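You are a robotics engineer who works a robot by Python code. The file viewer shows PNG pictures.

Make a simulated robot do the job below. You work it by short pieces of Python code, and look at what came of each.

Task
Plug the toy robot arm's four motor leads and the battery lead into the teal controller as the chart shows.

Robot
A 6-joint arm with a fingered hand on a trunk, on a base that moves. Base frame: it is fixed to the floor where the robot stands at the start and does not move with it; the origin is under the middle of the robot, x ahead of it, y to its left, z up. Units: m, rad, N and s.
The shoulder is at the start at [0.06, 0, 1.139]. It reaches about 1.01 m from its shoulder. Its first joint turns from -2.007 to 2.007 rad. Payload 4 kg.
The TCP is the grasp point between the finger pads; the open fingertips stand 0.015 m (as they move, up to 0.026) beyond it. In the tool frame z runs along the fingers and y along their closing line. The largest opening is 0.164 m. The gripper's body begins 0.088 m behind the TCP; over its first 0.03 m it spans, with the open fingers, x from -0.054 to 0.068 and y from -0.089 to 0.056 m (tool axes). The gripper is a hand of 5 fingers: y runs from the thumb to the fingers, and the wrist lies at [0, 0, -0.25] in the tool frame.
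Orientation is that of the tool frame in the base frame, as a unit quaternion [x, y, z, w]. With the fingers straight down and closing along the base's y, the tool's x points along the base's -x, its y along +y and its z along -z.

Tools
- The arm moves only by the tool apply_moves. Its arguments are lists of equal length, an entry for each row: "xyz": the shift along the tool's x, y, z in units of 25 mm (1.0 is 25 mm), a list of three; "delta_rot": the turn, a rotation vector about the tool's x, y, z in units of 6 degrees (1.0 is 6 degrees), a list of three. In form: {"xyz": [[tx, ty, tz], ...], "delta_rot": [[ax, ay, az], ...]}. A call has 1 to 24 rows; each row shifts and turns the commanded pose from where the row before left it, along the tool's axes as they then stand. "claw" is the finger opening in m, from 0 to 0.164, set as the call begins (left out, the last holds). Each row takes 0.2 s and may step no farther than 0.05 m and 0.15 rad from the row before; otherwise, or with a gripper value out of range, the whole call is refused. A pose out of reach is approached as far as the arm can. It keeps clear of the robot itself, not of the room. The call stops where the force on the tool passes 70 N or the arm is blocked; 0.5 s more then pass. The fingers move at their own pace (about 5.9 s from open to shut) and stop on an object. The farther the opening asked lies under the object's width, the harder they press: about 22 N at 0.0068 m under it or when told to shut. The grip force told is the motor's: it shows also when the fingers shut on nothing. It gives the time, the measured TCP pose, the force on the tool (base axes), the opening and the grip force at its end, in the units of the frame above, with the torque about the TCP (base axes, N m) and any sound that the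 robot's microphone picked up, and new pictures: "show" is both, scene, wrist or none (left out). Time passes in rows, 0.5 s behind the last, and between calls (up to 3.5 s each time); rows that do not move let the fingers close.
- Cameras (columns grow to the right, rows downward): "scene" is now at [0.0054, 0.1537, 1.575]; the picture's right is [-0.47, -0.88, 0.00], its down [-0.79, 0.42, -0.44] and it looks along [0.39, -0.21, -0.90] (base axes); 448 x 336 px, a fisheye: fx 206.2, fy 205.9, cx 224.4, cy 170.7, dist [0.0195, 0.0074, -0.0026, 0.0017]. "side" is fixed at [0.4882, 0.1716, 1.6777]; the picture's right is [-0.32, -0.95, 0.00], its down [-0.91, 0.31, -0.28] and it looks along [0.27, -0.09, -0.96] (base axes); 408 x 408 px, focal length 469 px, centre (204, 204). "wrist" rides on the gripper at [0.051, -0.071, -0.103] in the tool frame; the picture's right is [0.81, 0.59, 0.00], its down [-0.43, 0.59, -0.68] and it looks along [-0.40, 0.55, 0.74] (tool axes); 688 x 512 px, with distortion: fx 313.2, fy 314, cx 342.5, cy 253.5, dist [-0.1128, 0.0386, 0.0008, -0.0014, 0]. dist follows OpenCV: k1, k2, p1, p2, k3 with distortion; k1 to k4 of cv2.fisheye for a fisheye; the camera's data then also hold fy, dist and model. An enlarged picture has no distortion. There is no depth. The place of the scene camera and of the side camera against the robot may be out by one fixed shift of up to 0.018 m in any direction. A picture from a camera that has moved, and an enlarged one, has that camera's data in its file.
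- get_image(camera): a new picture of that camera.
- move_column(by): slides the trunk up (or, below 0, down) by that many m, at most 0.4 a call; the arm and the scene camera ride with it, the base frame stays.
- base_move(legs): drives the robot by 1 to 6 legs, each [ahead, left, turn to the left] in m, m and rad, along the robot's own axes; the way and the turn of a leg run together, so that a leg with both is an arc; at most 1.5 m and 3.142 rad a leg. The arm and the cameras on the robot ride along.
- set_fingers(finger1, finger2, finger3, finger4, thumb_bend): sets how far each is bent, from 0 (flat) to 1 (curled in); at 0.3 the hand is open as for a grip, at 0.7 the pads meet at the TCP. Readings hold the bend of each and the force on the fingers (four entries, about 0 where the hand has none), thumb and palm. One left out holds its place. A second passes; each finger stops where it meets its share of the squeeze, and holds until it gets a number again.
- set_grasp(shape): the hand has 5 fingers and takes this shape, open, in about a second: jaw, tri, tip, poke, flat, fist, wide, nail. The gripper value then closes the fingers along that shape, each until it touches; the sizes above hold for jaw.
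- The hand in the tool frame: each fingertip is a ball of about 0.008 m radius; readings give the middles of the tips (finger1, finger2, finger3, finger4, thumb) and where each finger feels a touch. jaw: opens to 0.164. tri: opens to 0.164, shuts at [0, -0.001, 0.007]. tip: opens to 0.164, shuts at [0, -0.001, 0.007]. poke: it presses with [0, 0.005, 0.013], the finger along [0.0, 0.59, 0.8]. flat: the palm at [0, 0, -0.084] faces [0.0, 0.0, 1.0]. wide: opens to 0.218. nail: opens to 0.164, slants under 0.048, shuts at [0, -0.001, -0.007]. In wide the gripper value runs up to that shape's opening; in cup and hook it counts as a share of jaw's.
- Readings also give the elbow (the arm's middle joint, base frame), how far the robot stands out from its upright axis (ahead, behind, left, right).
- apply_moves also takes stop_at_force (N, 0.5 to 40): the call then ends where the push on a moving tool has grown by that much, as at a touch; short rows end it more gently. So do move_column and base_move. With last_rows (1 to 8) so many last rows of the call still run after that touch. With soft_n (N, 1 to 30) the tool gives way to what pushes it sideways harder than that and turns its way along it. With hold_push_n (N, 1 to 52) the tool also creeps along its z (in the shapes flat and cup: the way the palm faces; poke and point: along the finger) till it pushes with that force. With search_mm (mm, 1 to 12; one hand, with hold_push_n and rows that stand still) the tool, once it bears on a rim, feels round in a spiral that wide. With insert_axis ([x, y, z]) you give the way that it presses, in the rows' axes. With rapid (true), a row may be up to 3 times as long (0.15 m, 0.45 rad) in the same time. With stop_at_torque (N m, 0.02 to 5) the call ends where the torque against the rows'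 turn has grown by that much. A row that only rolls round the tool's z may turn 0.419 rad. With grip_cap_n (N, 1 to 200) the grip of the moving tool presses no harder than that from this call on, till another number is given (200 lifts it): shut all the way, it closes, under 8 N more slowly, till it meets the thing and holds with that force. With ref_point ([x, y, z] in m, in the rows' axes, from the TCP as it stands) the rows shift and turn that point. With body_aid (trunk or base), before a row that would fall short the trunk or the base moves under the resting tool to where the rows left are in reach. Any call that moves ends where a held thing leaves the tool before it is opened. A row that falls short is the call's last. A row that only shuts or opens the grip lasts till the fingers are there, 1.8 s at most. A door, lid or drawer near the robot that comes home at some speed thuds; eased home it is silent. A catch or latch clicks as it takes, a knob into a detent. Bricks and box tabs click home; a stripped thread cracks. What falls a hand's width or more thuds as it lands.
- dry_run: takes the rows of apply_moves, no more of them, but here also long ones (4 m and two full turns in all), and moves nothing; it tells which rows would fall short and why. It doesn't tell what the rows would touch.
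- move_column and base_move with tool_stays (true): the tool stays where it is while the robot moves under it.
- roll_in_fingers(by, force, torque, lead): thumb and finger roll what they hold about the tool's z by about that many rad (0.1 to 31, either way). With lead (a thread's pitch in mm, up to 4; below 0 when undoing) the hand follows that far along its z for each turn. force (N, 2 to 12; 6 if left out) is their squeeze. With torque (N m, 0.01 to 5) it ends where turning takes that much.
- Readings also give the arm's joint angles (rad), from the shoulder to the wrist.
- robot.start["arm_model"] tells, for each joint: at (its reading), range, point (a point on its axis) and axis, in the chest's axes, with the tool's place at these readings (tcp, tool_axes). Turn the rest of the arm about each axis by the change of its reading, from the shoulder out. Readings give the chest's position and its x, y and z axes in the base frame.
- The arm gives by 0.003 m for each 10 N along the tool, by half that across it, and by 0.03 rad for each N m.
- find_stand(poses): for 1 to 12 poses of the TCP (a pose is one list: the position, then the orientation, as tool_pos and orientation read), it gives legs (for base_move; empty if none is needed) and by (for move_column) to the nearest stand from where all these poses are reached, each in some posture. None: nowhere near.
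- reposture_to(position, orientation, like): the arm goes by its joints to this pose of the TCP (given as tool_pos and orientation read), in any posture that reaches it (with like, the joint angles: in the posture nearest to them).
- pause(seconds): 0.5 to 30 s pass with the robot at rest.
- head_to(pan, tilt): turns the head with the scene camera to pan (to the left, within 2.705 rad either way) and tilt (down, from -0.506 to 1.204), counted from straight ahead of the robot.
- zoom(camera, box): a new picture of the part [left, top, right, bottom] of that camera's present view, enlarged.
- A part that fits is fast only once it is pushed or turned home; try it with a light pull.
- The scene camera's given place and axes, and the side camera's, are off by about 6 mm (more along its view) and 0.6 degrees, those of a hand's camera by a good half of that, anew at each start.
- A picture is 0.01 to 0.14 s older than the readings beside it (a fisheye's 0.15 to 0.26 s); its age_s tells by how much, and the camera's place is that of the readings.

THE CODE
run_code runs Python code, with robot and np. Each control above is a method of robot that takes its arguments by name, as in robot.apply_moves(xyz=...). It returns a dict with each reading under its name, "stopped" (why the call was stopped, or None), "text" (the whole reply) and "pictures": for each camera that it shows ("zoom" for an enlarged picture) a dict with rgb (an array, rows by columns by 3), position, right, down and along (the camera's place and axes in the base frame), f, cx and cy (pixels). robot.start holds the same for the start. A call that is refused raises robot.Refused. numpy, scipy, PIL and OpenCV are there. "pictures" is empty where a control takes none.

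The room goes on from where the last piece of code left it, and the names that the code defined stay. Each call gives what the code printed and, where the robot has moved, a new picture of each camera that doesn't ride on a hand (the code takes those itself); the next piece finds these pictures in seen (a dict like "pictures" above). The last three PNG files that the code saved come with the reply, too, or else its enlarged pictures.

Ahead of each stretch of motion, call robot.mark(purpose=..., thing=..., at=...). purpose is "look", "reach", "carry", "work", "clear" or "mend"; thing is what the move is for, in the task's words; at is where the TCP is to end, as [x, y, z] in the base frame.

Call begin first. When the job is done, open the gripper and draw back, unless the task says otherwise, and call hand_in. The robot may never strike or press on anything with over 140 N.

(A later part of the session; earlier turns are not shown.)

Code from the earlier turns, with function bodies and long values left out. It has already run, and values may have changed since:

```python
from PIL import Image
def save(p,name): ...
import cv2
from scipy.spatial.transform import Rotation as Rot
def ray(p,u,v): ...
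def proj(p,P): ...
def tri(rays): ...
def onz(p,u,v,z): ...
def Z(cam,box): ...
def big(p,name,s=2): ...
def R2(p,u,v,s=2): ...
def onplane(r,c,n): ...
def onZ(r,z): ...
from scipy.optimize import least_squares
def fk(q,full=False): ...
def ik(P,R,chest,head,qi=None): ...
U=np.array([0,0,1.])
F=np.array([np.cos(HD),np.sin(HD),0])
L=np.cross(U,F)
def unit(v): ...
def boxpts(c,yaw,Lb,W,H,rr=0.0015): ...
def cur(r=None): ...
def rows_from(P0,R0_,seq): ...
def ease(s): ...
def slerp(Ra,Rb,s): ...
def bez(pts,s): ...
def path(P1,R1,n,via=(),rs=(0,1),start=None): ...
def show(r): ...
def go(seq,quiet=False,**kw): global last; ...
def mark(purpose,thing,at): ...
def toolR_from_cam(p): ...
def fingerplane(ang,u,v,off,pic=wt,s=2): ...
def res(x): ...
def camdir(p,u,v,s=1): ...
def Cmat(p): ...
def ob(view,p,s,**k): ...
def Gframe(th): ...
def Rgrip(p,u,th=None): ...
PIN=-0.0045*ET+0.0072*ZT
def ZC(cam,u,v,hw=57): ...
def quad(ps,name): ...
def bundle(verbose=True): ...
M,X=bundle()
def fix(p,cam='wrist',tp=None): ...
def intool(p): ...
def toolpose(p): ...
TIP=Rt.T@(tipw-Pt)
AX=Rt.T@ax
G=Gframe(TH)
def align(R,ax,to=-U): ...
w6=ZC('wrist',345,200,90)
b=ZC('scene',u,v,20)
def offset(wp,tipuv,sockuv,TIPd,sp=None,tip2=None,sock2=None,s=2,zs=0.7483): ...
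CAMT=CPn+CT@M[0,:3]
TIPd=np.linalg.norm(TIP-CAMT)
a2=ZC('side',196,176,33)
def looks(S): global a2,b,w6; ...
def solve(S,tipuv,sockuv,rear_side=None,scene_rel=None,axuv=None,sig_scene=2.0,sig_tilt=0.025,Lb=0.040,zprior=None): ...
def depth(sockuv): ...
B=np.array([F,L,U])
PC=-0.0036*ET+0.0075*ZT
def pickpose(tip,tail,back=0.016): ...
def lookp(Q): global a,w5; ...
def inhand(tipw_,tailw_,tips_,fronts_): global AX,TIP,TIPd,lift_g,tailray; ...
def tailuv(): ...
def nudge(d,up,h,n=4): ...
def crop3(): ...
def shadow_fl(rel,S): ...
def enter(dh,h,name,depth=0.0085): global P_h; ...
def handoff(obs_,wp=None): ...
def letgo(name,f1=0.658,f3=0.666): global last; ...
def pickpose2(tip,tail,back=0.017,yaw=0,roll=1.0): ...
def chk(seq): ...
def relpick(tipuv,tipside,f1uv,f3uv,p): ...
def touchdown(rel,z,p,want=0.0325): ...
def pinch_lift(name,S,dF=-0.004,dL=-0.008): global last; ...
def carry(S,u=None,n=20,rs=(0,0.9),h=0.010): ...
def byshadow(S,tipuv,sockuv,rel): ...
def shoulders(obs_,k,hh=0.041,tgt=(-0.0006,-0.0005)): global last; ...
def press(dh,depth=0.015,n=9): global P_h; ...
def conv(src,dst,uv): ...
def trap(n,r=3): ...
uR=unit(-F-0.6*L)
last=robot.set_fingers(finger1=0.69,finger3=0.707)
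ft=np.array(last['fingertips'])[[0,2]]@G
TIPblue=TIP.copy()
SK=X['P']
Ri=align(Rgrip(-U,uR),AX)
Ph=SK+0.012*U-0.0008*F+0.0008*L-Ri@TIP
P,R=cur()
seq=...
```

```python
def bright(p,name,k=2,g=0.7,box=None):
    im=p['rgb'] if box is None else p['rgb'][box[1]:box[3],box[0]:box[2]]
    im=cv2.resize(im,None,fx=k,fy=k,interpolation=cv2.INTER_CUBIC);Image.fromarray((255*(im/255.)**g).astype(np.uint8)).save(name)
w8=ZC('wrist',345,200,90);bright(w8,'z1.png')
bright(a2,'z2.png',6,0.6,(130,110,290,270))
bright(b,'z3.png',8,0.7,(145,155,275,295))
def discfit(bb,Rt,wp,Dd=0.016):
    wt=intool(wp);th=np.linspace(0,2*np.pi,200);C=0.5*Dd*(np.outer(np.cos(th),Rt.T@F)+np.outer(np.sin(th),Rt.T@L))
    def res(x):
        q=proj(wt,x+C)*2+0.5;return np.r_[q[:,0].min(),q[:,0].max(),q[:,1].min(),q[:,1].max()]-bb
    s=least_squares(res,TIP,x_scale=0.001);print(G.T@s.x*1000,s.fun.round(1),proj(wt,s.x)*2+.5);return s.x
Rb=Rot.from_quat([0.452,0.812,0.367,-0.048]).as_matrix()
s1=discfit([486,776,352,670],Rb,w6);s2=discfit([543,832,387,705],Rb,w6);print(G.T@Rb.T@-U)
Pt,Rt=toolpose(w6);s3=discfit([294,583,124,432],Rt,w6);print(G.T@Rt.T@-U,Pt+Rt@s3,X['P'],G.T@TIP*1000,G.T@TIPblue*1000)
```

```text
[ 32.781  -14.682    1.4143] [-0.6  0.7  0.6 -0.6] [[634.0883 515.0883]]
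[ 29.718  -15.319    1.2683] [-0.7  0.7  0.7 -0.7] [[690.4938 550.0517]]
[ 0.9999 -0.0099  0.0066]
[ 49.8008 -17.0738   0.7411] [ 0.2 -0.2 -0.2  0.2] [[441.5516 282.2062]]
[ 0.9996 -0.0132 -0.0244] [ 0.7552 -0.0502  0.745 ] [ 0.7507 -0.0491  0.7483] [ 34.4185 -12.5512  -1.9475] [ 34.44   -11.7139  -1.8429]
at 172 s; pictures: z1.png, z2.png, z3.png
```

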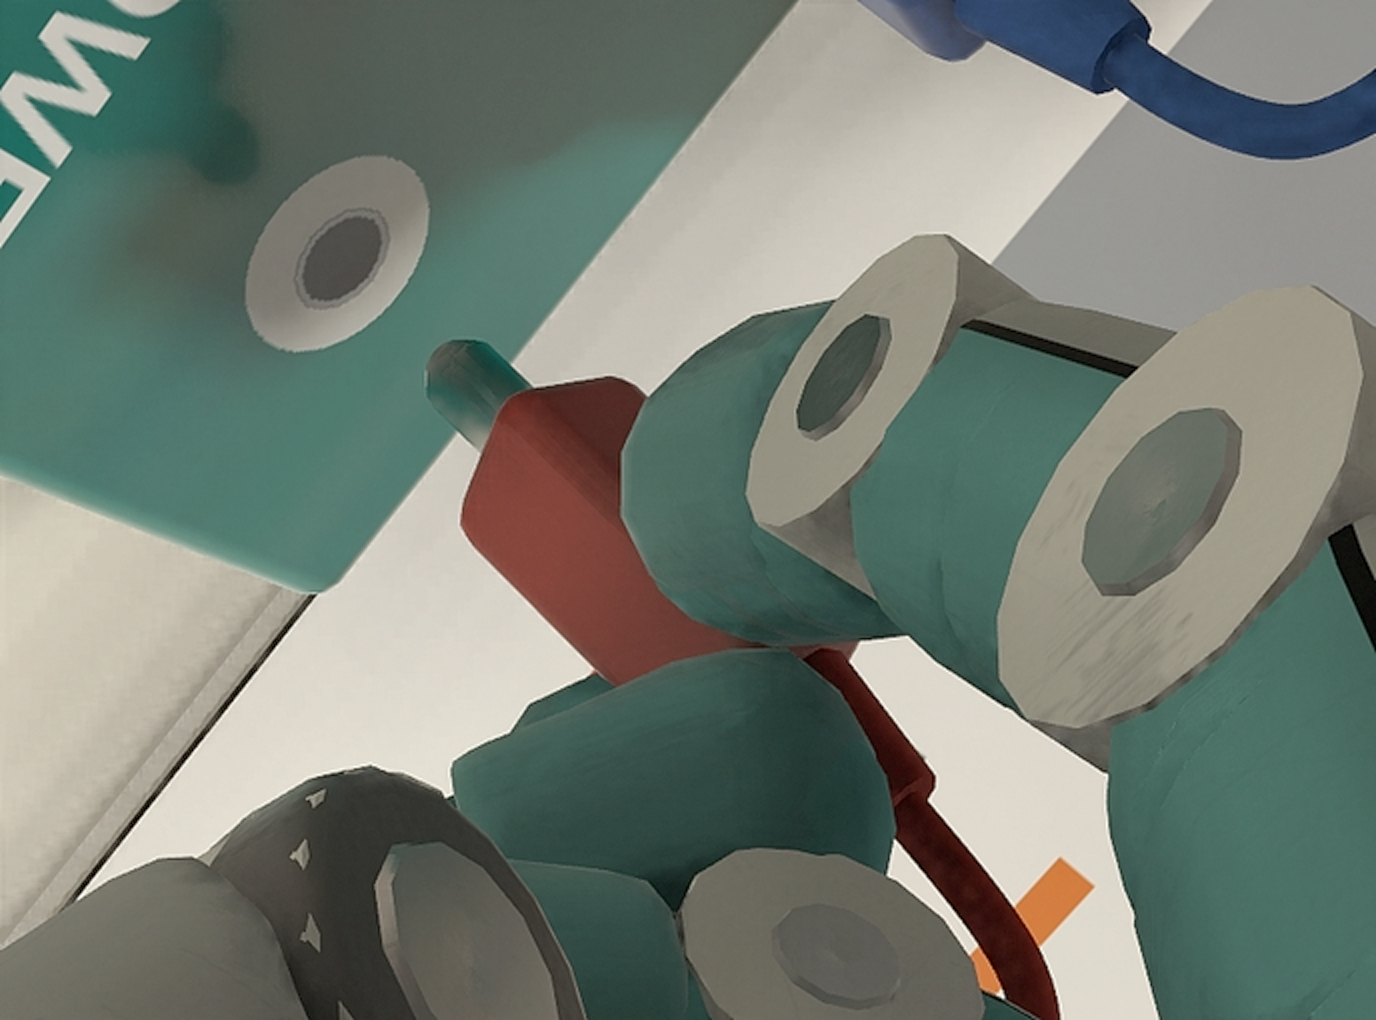

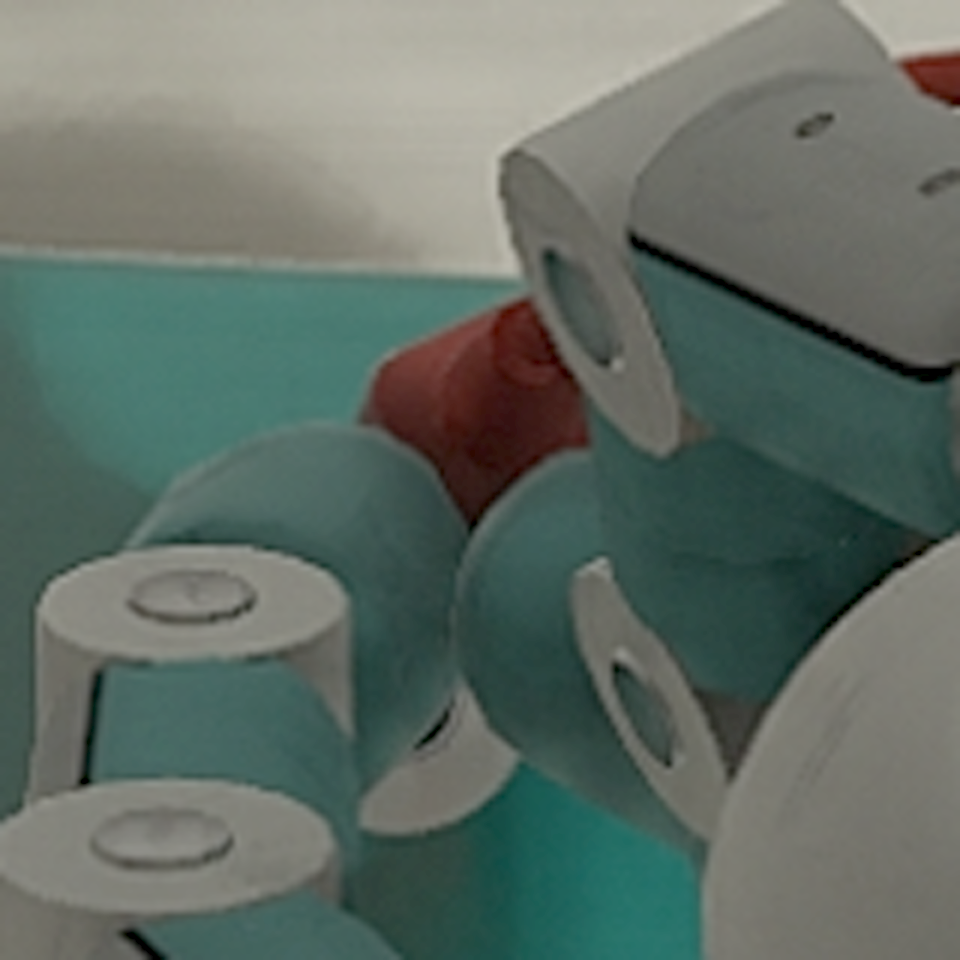

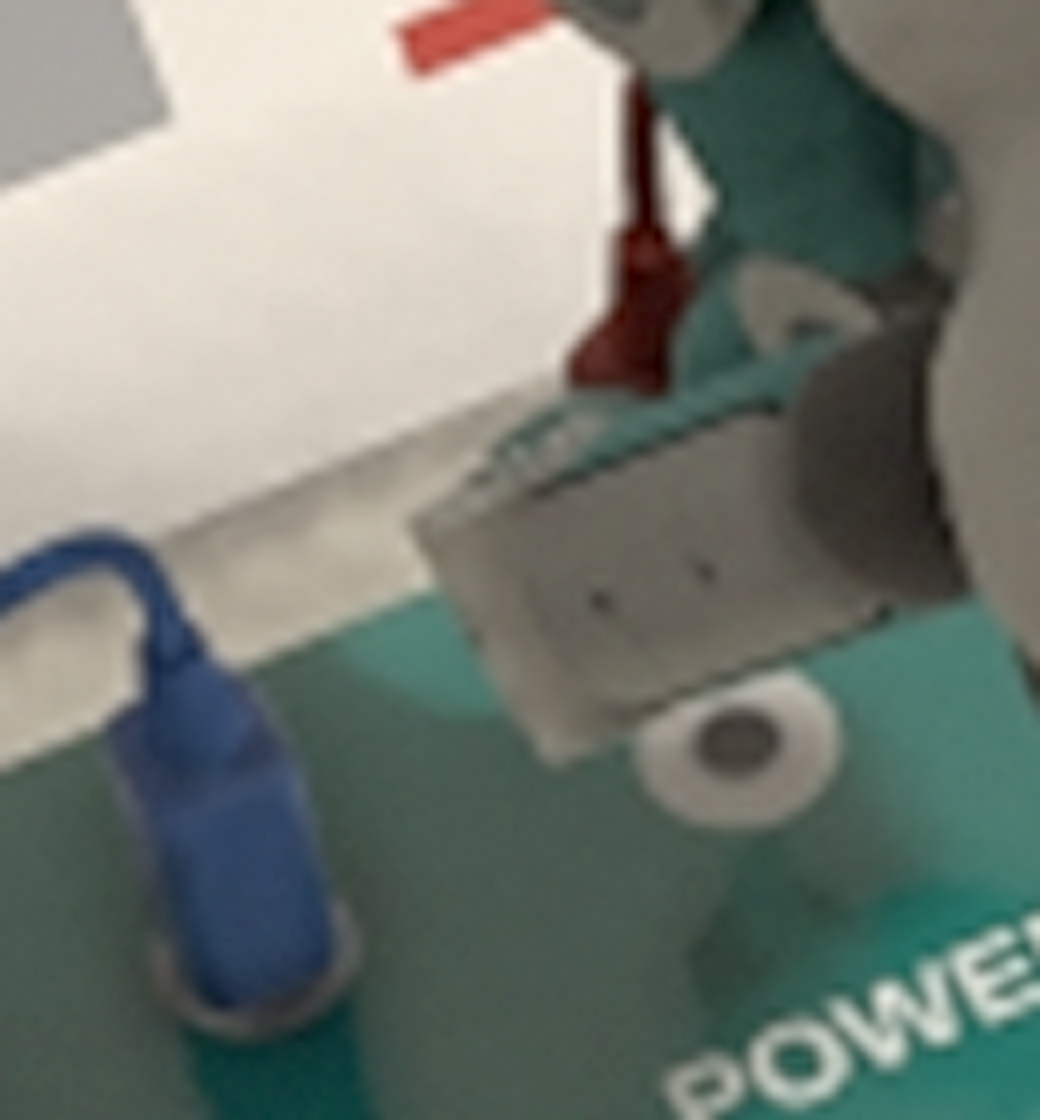

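```python
def solve_r(tipuv,sockuv,tail8,tail_side,tail_scene,sock_scene,sdist=None):
    wf=fix(w6);Pt,Rt=toolpose(w6);o,dt=R2(wf,*tipuv);_,ds=R2(wf,*sockuv);dtl=Rt@R2(intool(w8),*tail8)[1];ax0=Rt@AX
    af=fix(a2,'side');bf=fix(b,'scene');S=X['P']
    def pts(x): return o+dt*x[0],o+dtl*x[1],o+ds*x[2]
    def res(x):
        T,Tl,Sk=pts(x);r_=[(x[0]-TIPd-0.0005)/0.0012,(np.linalg.norm(T-Tl)-0.046)/0.001]
        r_+=list((B@(unit(Tl-T)+ax0))[:2]/0.025)
        r_+=list((proj(af,S+Tl-Sk)[0]+0.5-tail_side)/1.2)
        if tail_scene is not None: q=proj(bf,[S+Tl-Sk,S]);r_+=list((q[0]-q[1]-np.subtract(tail_scene,sock_scene))/np.array([0.7,1.5]))
        if sdist is not None: r_.append((x[2]-sdist)/0.001)
        return np.array(r_)
    s=least_squares(res,[TIPd,TIPd-0.02,TIPd+0.01],x_scale=0.001);T,Tl,Sk=pts(s.x);up=unit(Tl-T)
    print('d',B@(Sk-T)*1000,'tilt',np.degrees(B@up)[:2],'res',s.fun.round(1),Sk,s.x,G.T@Rt.T@(T-Pt)*1000,G.T@Rt.T@(Tl-Pt)*1000);return Sk-T,up
print(proj(fix(a2,'side'),X['P'])[0]*2,proj(fix(a2,'side'),X['D'])[0]*2,proj(fix(a2,'side'),X['D']+0.036*U)[0]*2,np.linalg.norm(np.diff(proj(fix(a2,'side'),[X['P'],X['P']+0.001*L]),axis=0))*2)
for sd in (None,np.linalg.norm(s3-CAMT)*15.5/16):
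    d,up=solve_r((600,434),(446,286),(908,802),(217.5,166.7),(225.25,184.75),(145+738/8,155+741/8),sd)
```

```text
[391.8229 450.3854] [152.5905 437.7549] [173.2359 365.1471] 5.962431162145709
d [ -0.9497   0.1587 -10.339 ] tilt [-0.7022 -0.0609] res [-0.4  0.1 -0.4  0.1  2.6  0.1 -0.1  0.1] [ 0.7499 -0.0472  0.7502] [0.161  0.1391 0.1664] [ 34.2881 -12.7941  -2.0425] [-11.7768 -11.6775  -1.1666]
d [  0.1876   0.0143 -11.289 ] tilt [ 0.1367 -0.1694] res [ 0.2  0.   0.2 -0.   2.8  0.4 -0.  -0.2 -0.4] [ 0.7514 -0.0481  0.7489] [0.1616 0.1404 0.1685] [ 34.6659 -13.2182  -1.7234] [-11.3392 -12.6372  -0.4286]
at 172 s; pictures: none, as the robot has not moved
```

```python
dm=np.array([-0.0002,0.0001,-0.0110])@B
P,R=cur();P_h=P
mark('work','red battery lead into POWER socket',P+dm-0.010*U)
go([(P+dm*[1,1,0]-z*U,R) for z in np.r_[0.001,0.003,0.0055,0.008,np.arange(0.0096,0.0195,0.0013)]],stop_at_force=4,quiet=True)
print(last['stopped'],last['force'],last['finger forces'],'down',(cur()[0]-P_h)*1000,last.get('heard'));looks(SK);bright(w6,'z1.png')
```

```text
err mm [-0.6  0.6  4.4] deg [0.09 0.06 0.04]
stopped in row 12: the force on the tool changed by as much as was asked; the commanded pose now lies on the row's line, as far along as the tool got [-0.5, -0.4, 1.1] [7.2, 0.0, 7.4, 0.0, 0.0, 0.1] down [ -0.7   0.8 -14.3] None
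at 175 s; pictures: scene, side, z2.png, z3.png, z1.png
```

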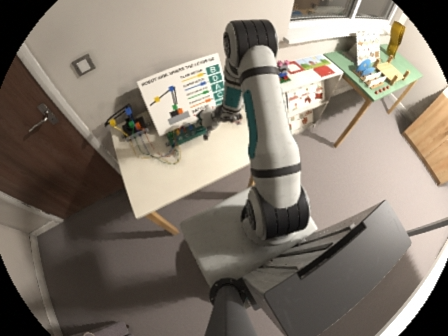

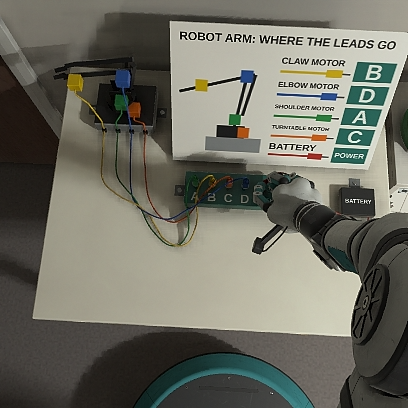

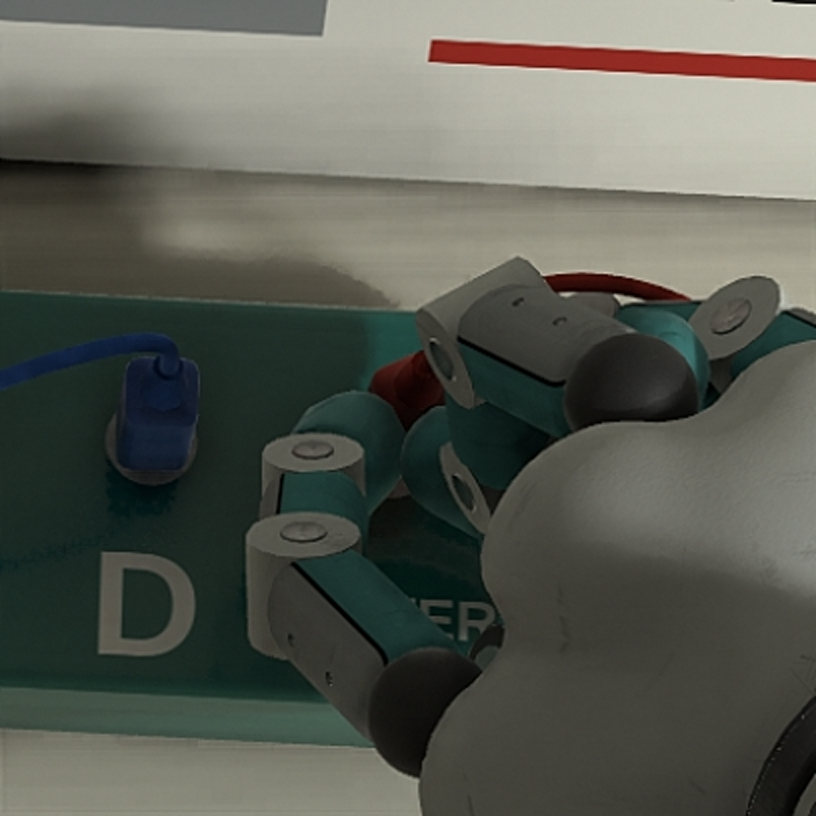

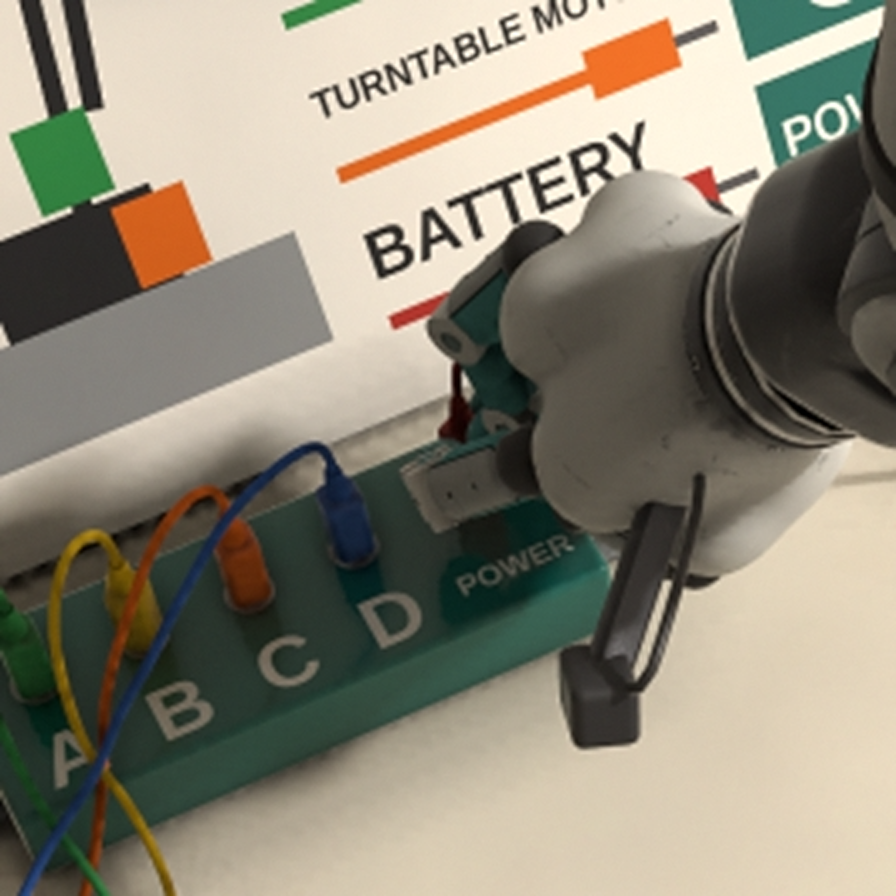

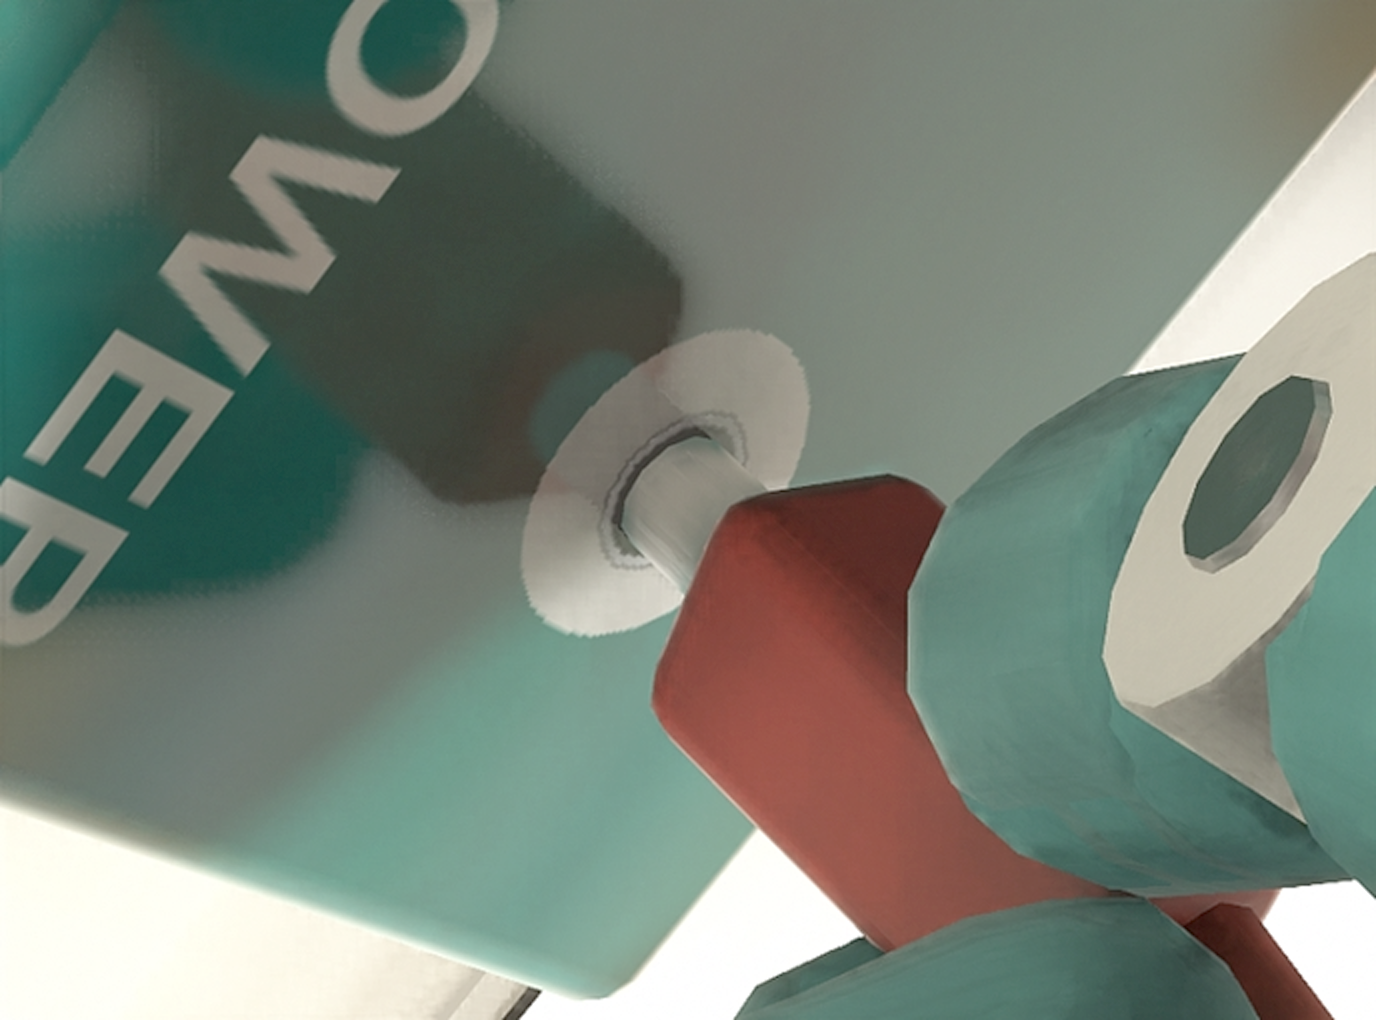

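```python
P,R=cur()
go([(P-z*U,R) for z in (0.0008,0.0018,0.0028,0.0038,0.0045)],stop_at_force=5.5,quiet=True)
print(last['stopped'],last['force'],last['finger forces'],(cur()[0]-P)*1000,last.get('heard'),np.array(last['fingertips'])[[0,2]]@G);looks(SK);bright(w6,'z1.png');bright(a2,'z2.png')
w8=ZC('wrist',345,200,90);bright(w8,'z3.png')
```

```text
err mm [-0.3 -0.7  3. ] deg [0. 0. 0.]
stopped in row 5: the force on the tool changed by as much as was asked; the commanded pose now lies on the row's line, as far along as the tool got [-0.4, -0.1, 1.4] [7.4, 0.1, 7.7, 0.1, 0.1, 0.0] [-0.3 -0.7 -1.5] None [[ 0.0018 -0.009  -0.014 ]
 [ 0.0034 -0.0089  0.0105]]
at 177 s; pictures: scene, side, z1.png, z2.png, z3.png
```

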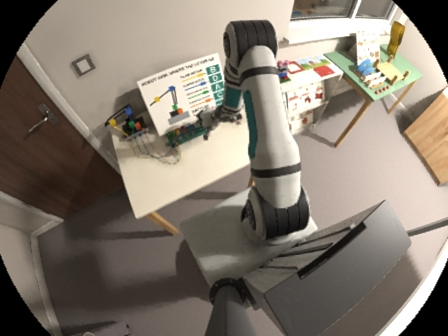

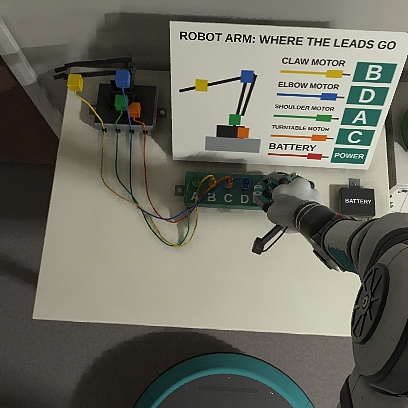

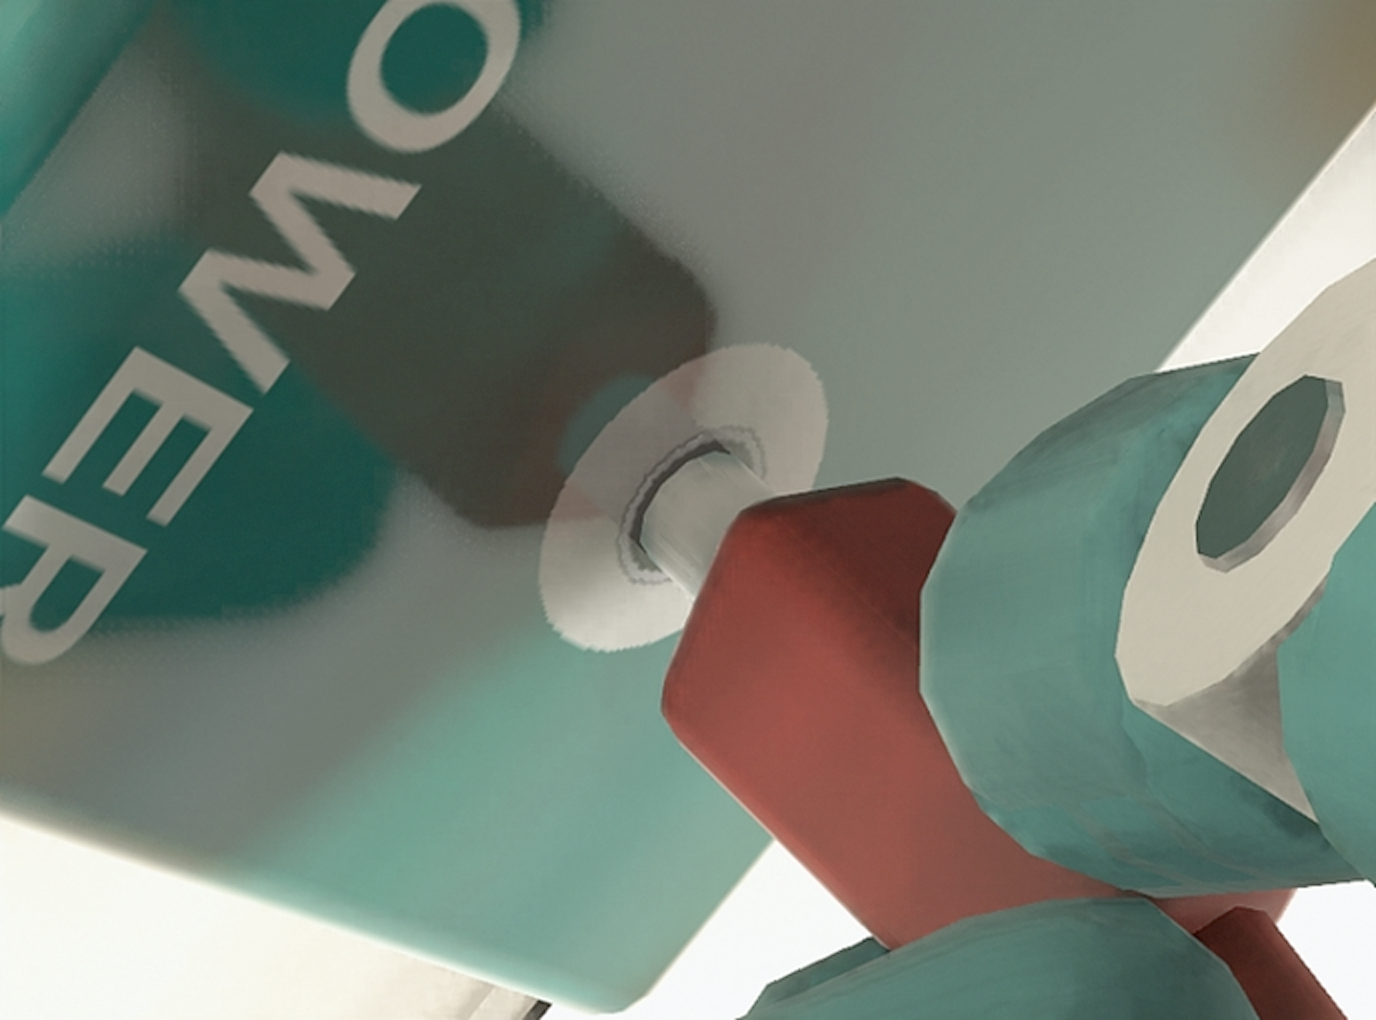

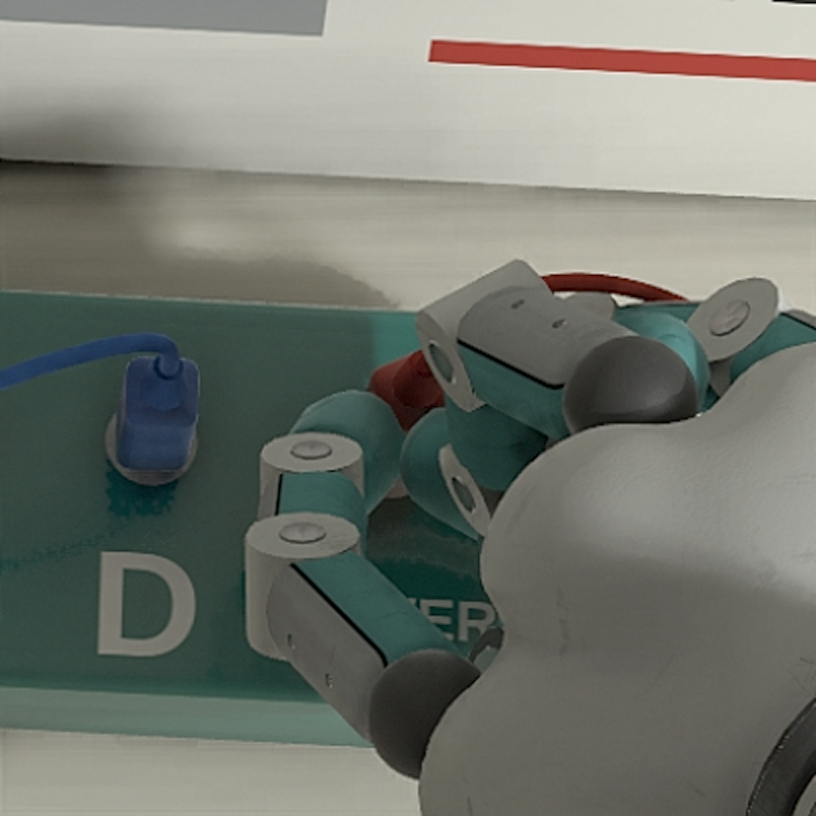

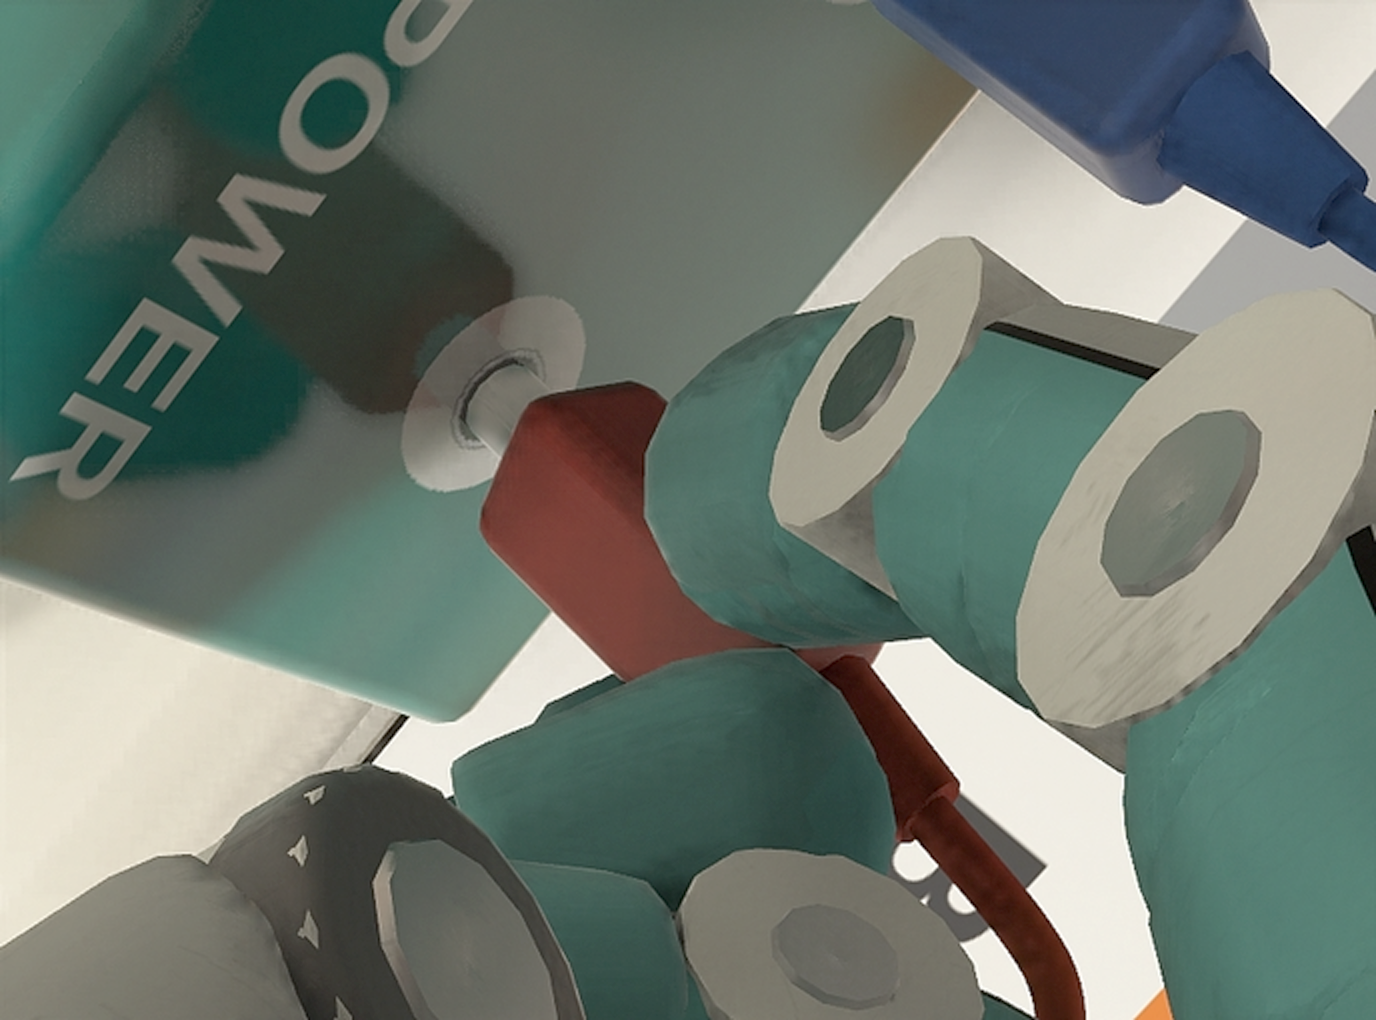

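```python
P,R=cur()
go([(P-z*U,R) for z in (0.0015,0.003,0.004,0.0048,0.0055)],stop_at_force=10,quiet=True)
print(last['stopped'],last['force'],last['finger forces'],(cur()[0]-P)*1000,last.get('heard'),np.array(last['fingertips'])[[0,2]]@G);print(last['text']);looks(SK);bright(w6,'z1.png');bright(a2,'z2.png')
w8=ZC('wrist',345,200,90);bright(w8,'z3.png')
```

```text
err mm [ 2.  -1.1  3.4] deg [-0.05 -0.19  0.03]
None [-1.9, -1.1, 7.7] [9.0, 0.0, 9.3, 0.0, 0.0, 0.2] [ 2.  -1.1 -2.1] None [[ 0.0021 -0.0097 -0.0132]
 [ 0.0017 -0.0092  0.0101]]
clock: 177.8
tool_pos: [0.7393, -0.0524, 0.7773]
orientation: [0.79, 0.488, 0.337, 0.153]
force: [-1.9, -1.1, 7.7]
wrist_torque: [0.04, -0.07, 0.0]
gripper_width: 0.0518
gripper_force: 8.9
shape: fingers
bend: [0.66, 0.91, 0.68, 0.81, 1.0]
finger forces: [9.0, 0.0, 9.3, 0.0, 0.0, 0.2]
fingertips: [[0.0139, -0.0033, 0.0082], [-0.0075, -0.0113, -0.031], [-0.005, 0.0103, 0.0076], [0.0063, 0.0007, -0.0107], [-0.0003, 0.031, -0.0479]]
touch: [[0.011, -0.0005, 0.0075], -, [-0.0006, 0.0067, 0.0077], -, -]
joint angles: [0.283, 0.867, 0.0, 2.0, 2.058, 0.597, -2.194]
elbow: [0.4469, 0.0196, 1.3343]
joints allow a turn about the tool's z of: [5.061, -0.698]
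trunk travel left (down, up): [-0.667, 0.323]
robot x, y, heading: [0.1675, 0.2273, -0.395]
stands out: [0.661, 0.321, 0.315, 0.308]
chest position: [0.1686, 0.2255, 1.1379]
chest axes: [[0.9236, -0.3835, -0.0009], [0.3835, 0.9236, -0.0003], [0.001, -0.0001, 1.0]]
head pan, tilt: [-0.487, 1.115]
at 178 s; pictures: scene, side, z1.png, z2.png, z3.png
```

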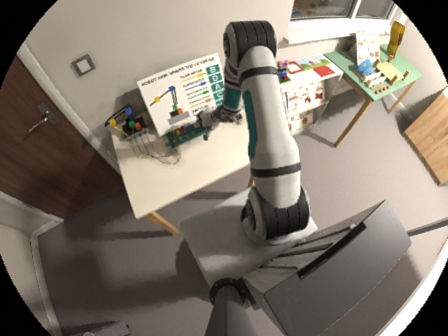

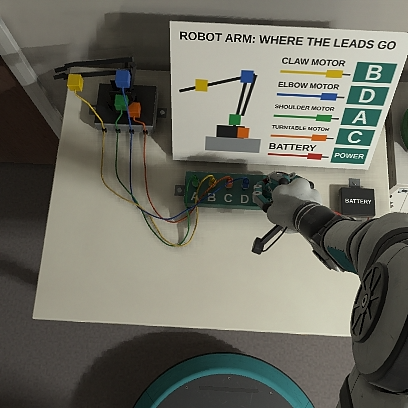

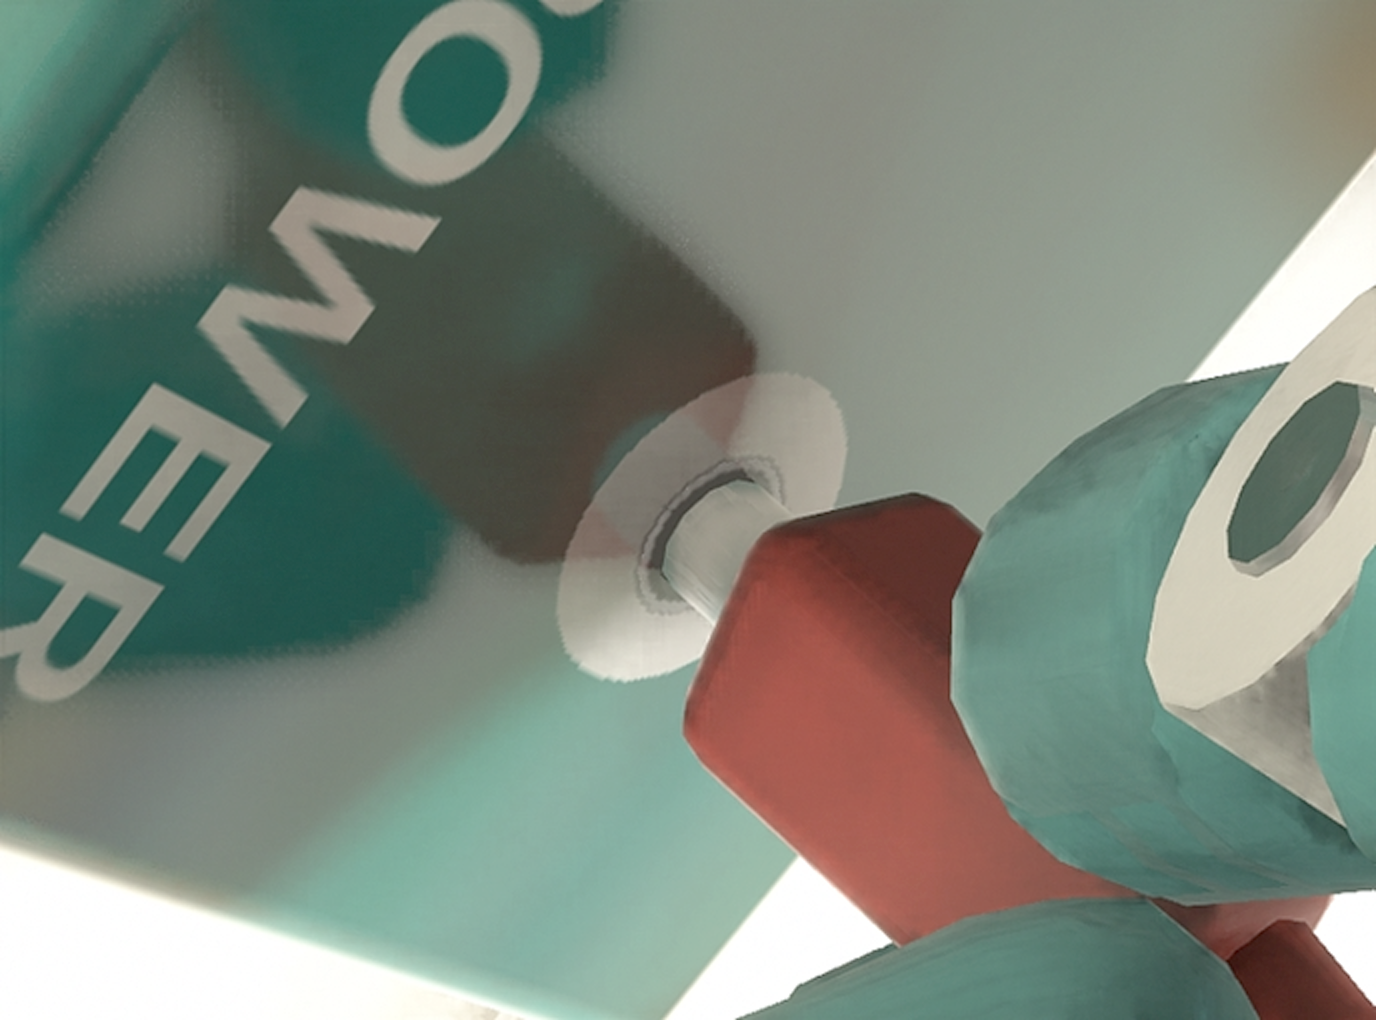

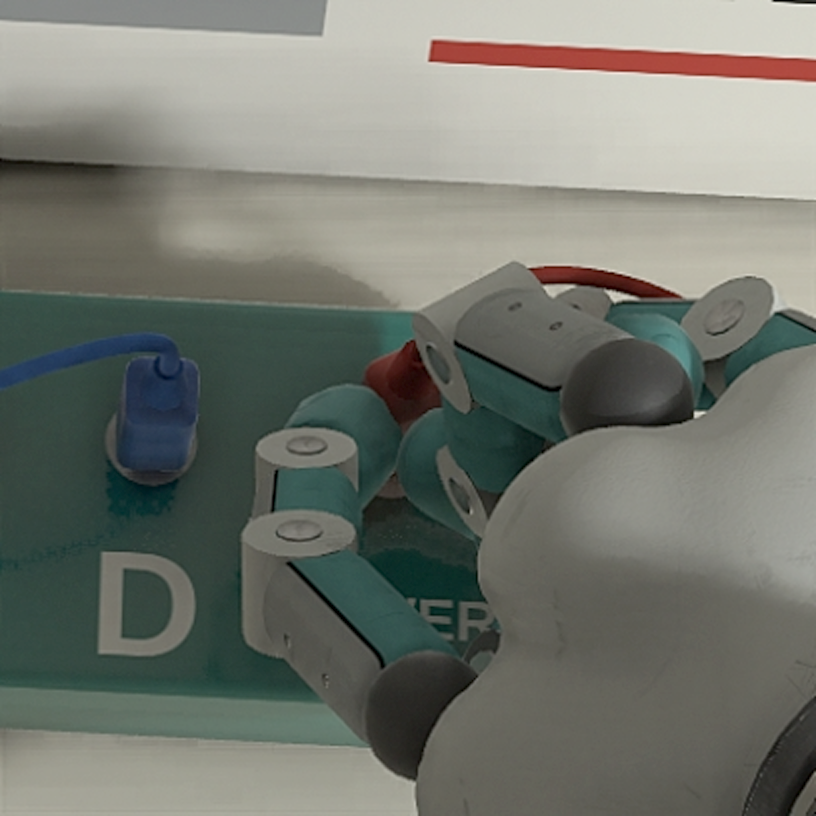

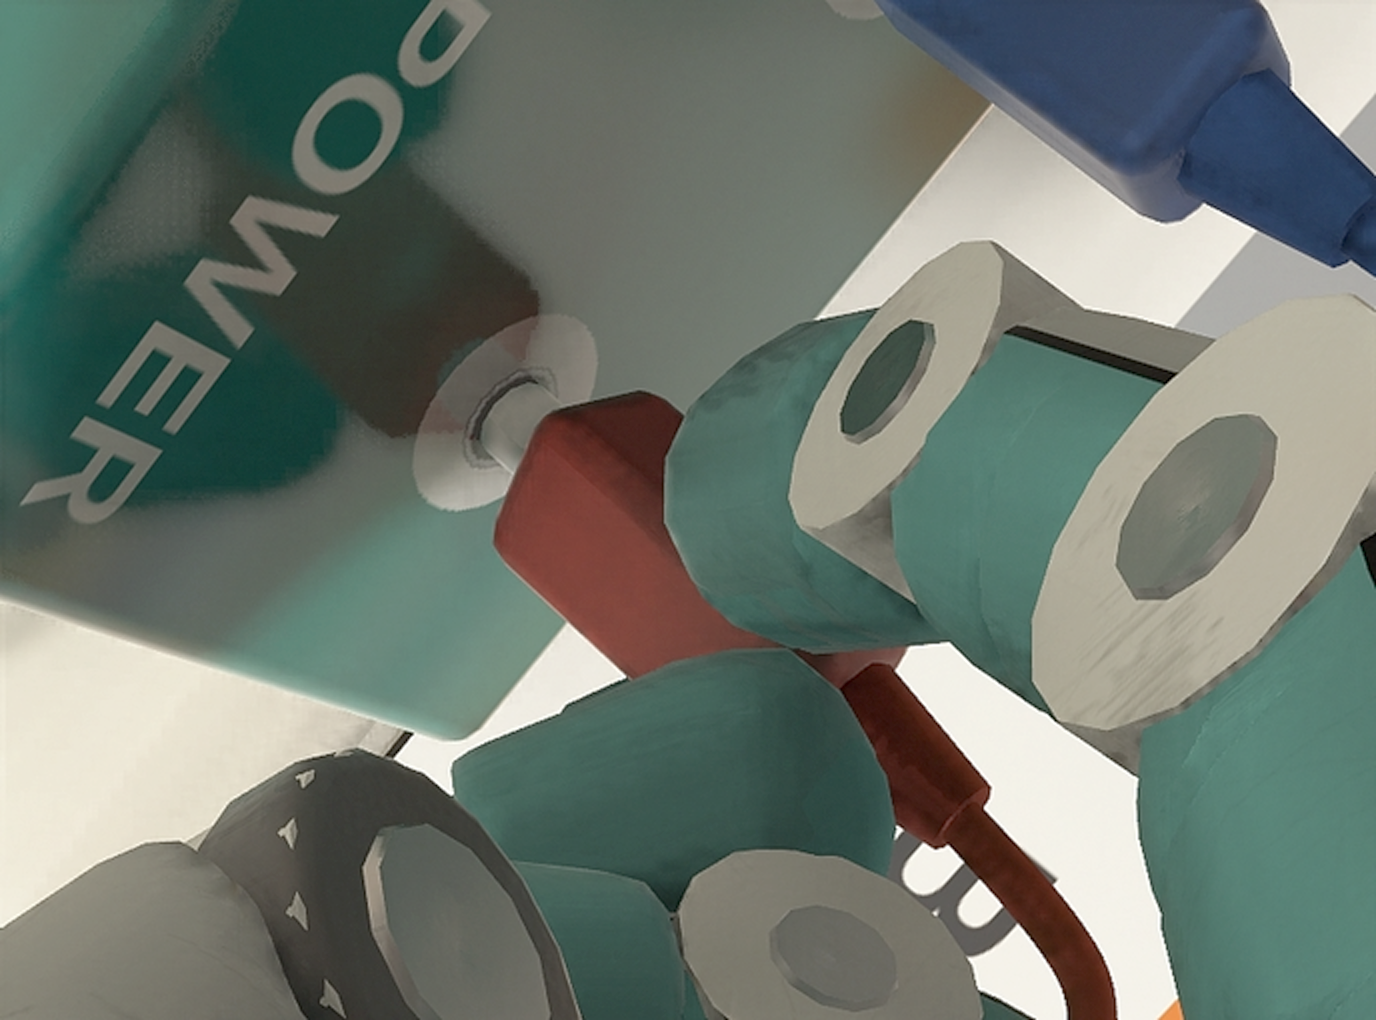

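```python
def tilt_r(sock6,tail8,tail_side,bb):
    Pt,Rt=toolpose(w6);s=discfit(bb,Rt,w6,0.0154);ds=R2(intool(w6),*sock6)[1];s=CAMT+ds*np.linalg.norm(s-CAMT)
    dt=R2(intool(w8),*tail8)[1];af=fix(a2,'side');S=X['P']
    def v(x): return Rt@(CAMT+dt*x[0]-s)
    r_=least_squares(lambda x:(proj(af,S+v(x))[0]-proj(af,S)[0])*2-(np.array(tail_side)-[389.5,454]),[0.14],x_scale=0.001)
    t=B@v(r_.x)*1000;print('tail rel socket f,l,u',t,'res',r_.fun,'PC rel',B@Rt@(PC-s)*1000,'fingers rel',B@Rt@(np.array(last['fingertips'])[[0,2]].mean(0)-s)*1000)
    for h in (0.040,0.042,0.044): print(h,B@(onZ(ray(af,*(proj(af,S)[0]+(np.array(tail_side)-[389.5,454])/2)),S[2]+h)-S)*1000)
    return s
s_=tilt_r((711,534),(964,815),(411,352),[556,848,373,681])
bright(a2,'z2.png',6,0.6,(130,110,290,270));bright(b,'z3.png',8,0.7,(145,155,275,295))
```

```text
[ 27.0126 -12.5515  -2.0868] [ 0.5 -0.5 -0.5  0.5] [[704.7517 531.0607]]
tail rel socket f,l,u [ 3.3978  1.0128 40.3976] res [5.5611 0.5327] PC rel [-3.2766 -3.6235 23.9861] fingers rel [-2.6868 -1.4499 24.9242]
0.04 [ 3.592   1.8577 40.    ]
0.042 [ 2.8529  2.1241 42.    ]
0.044 [ 2.1139  2.3906 44.    ]
at 178 s; pictures: z2.png, z3.png
```

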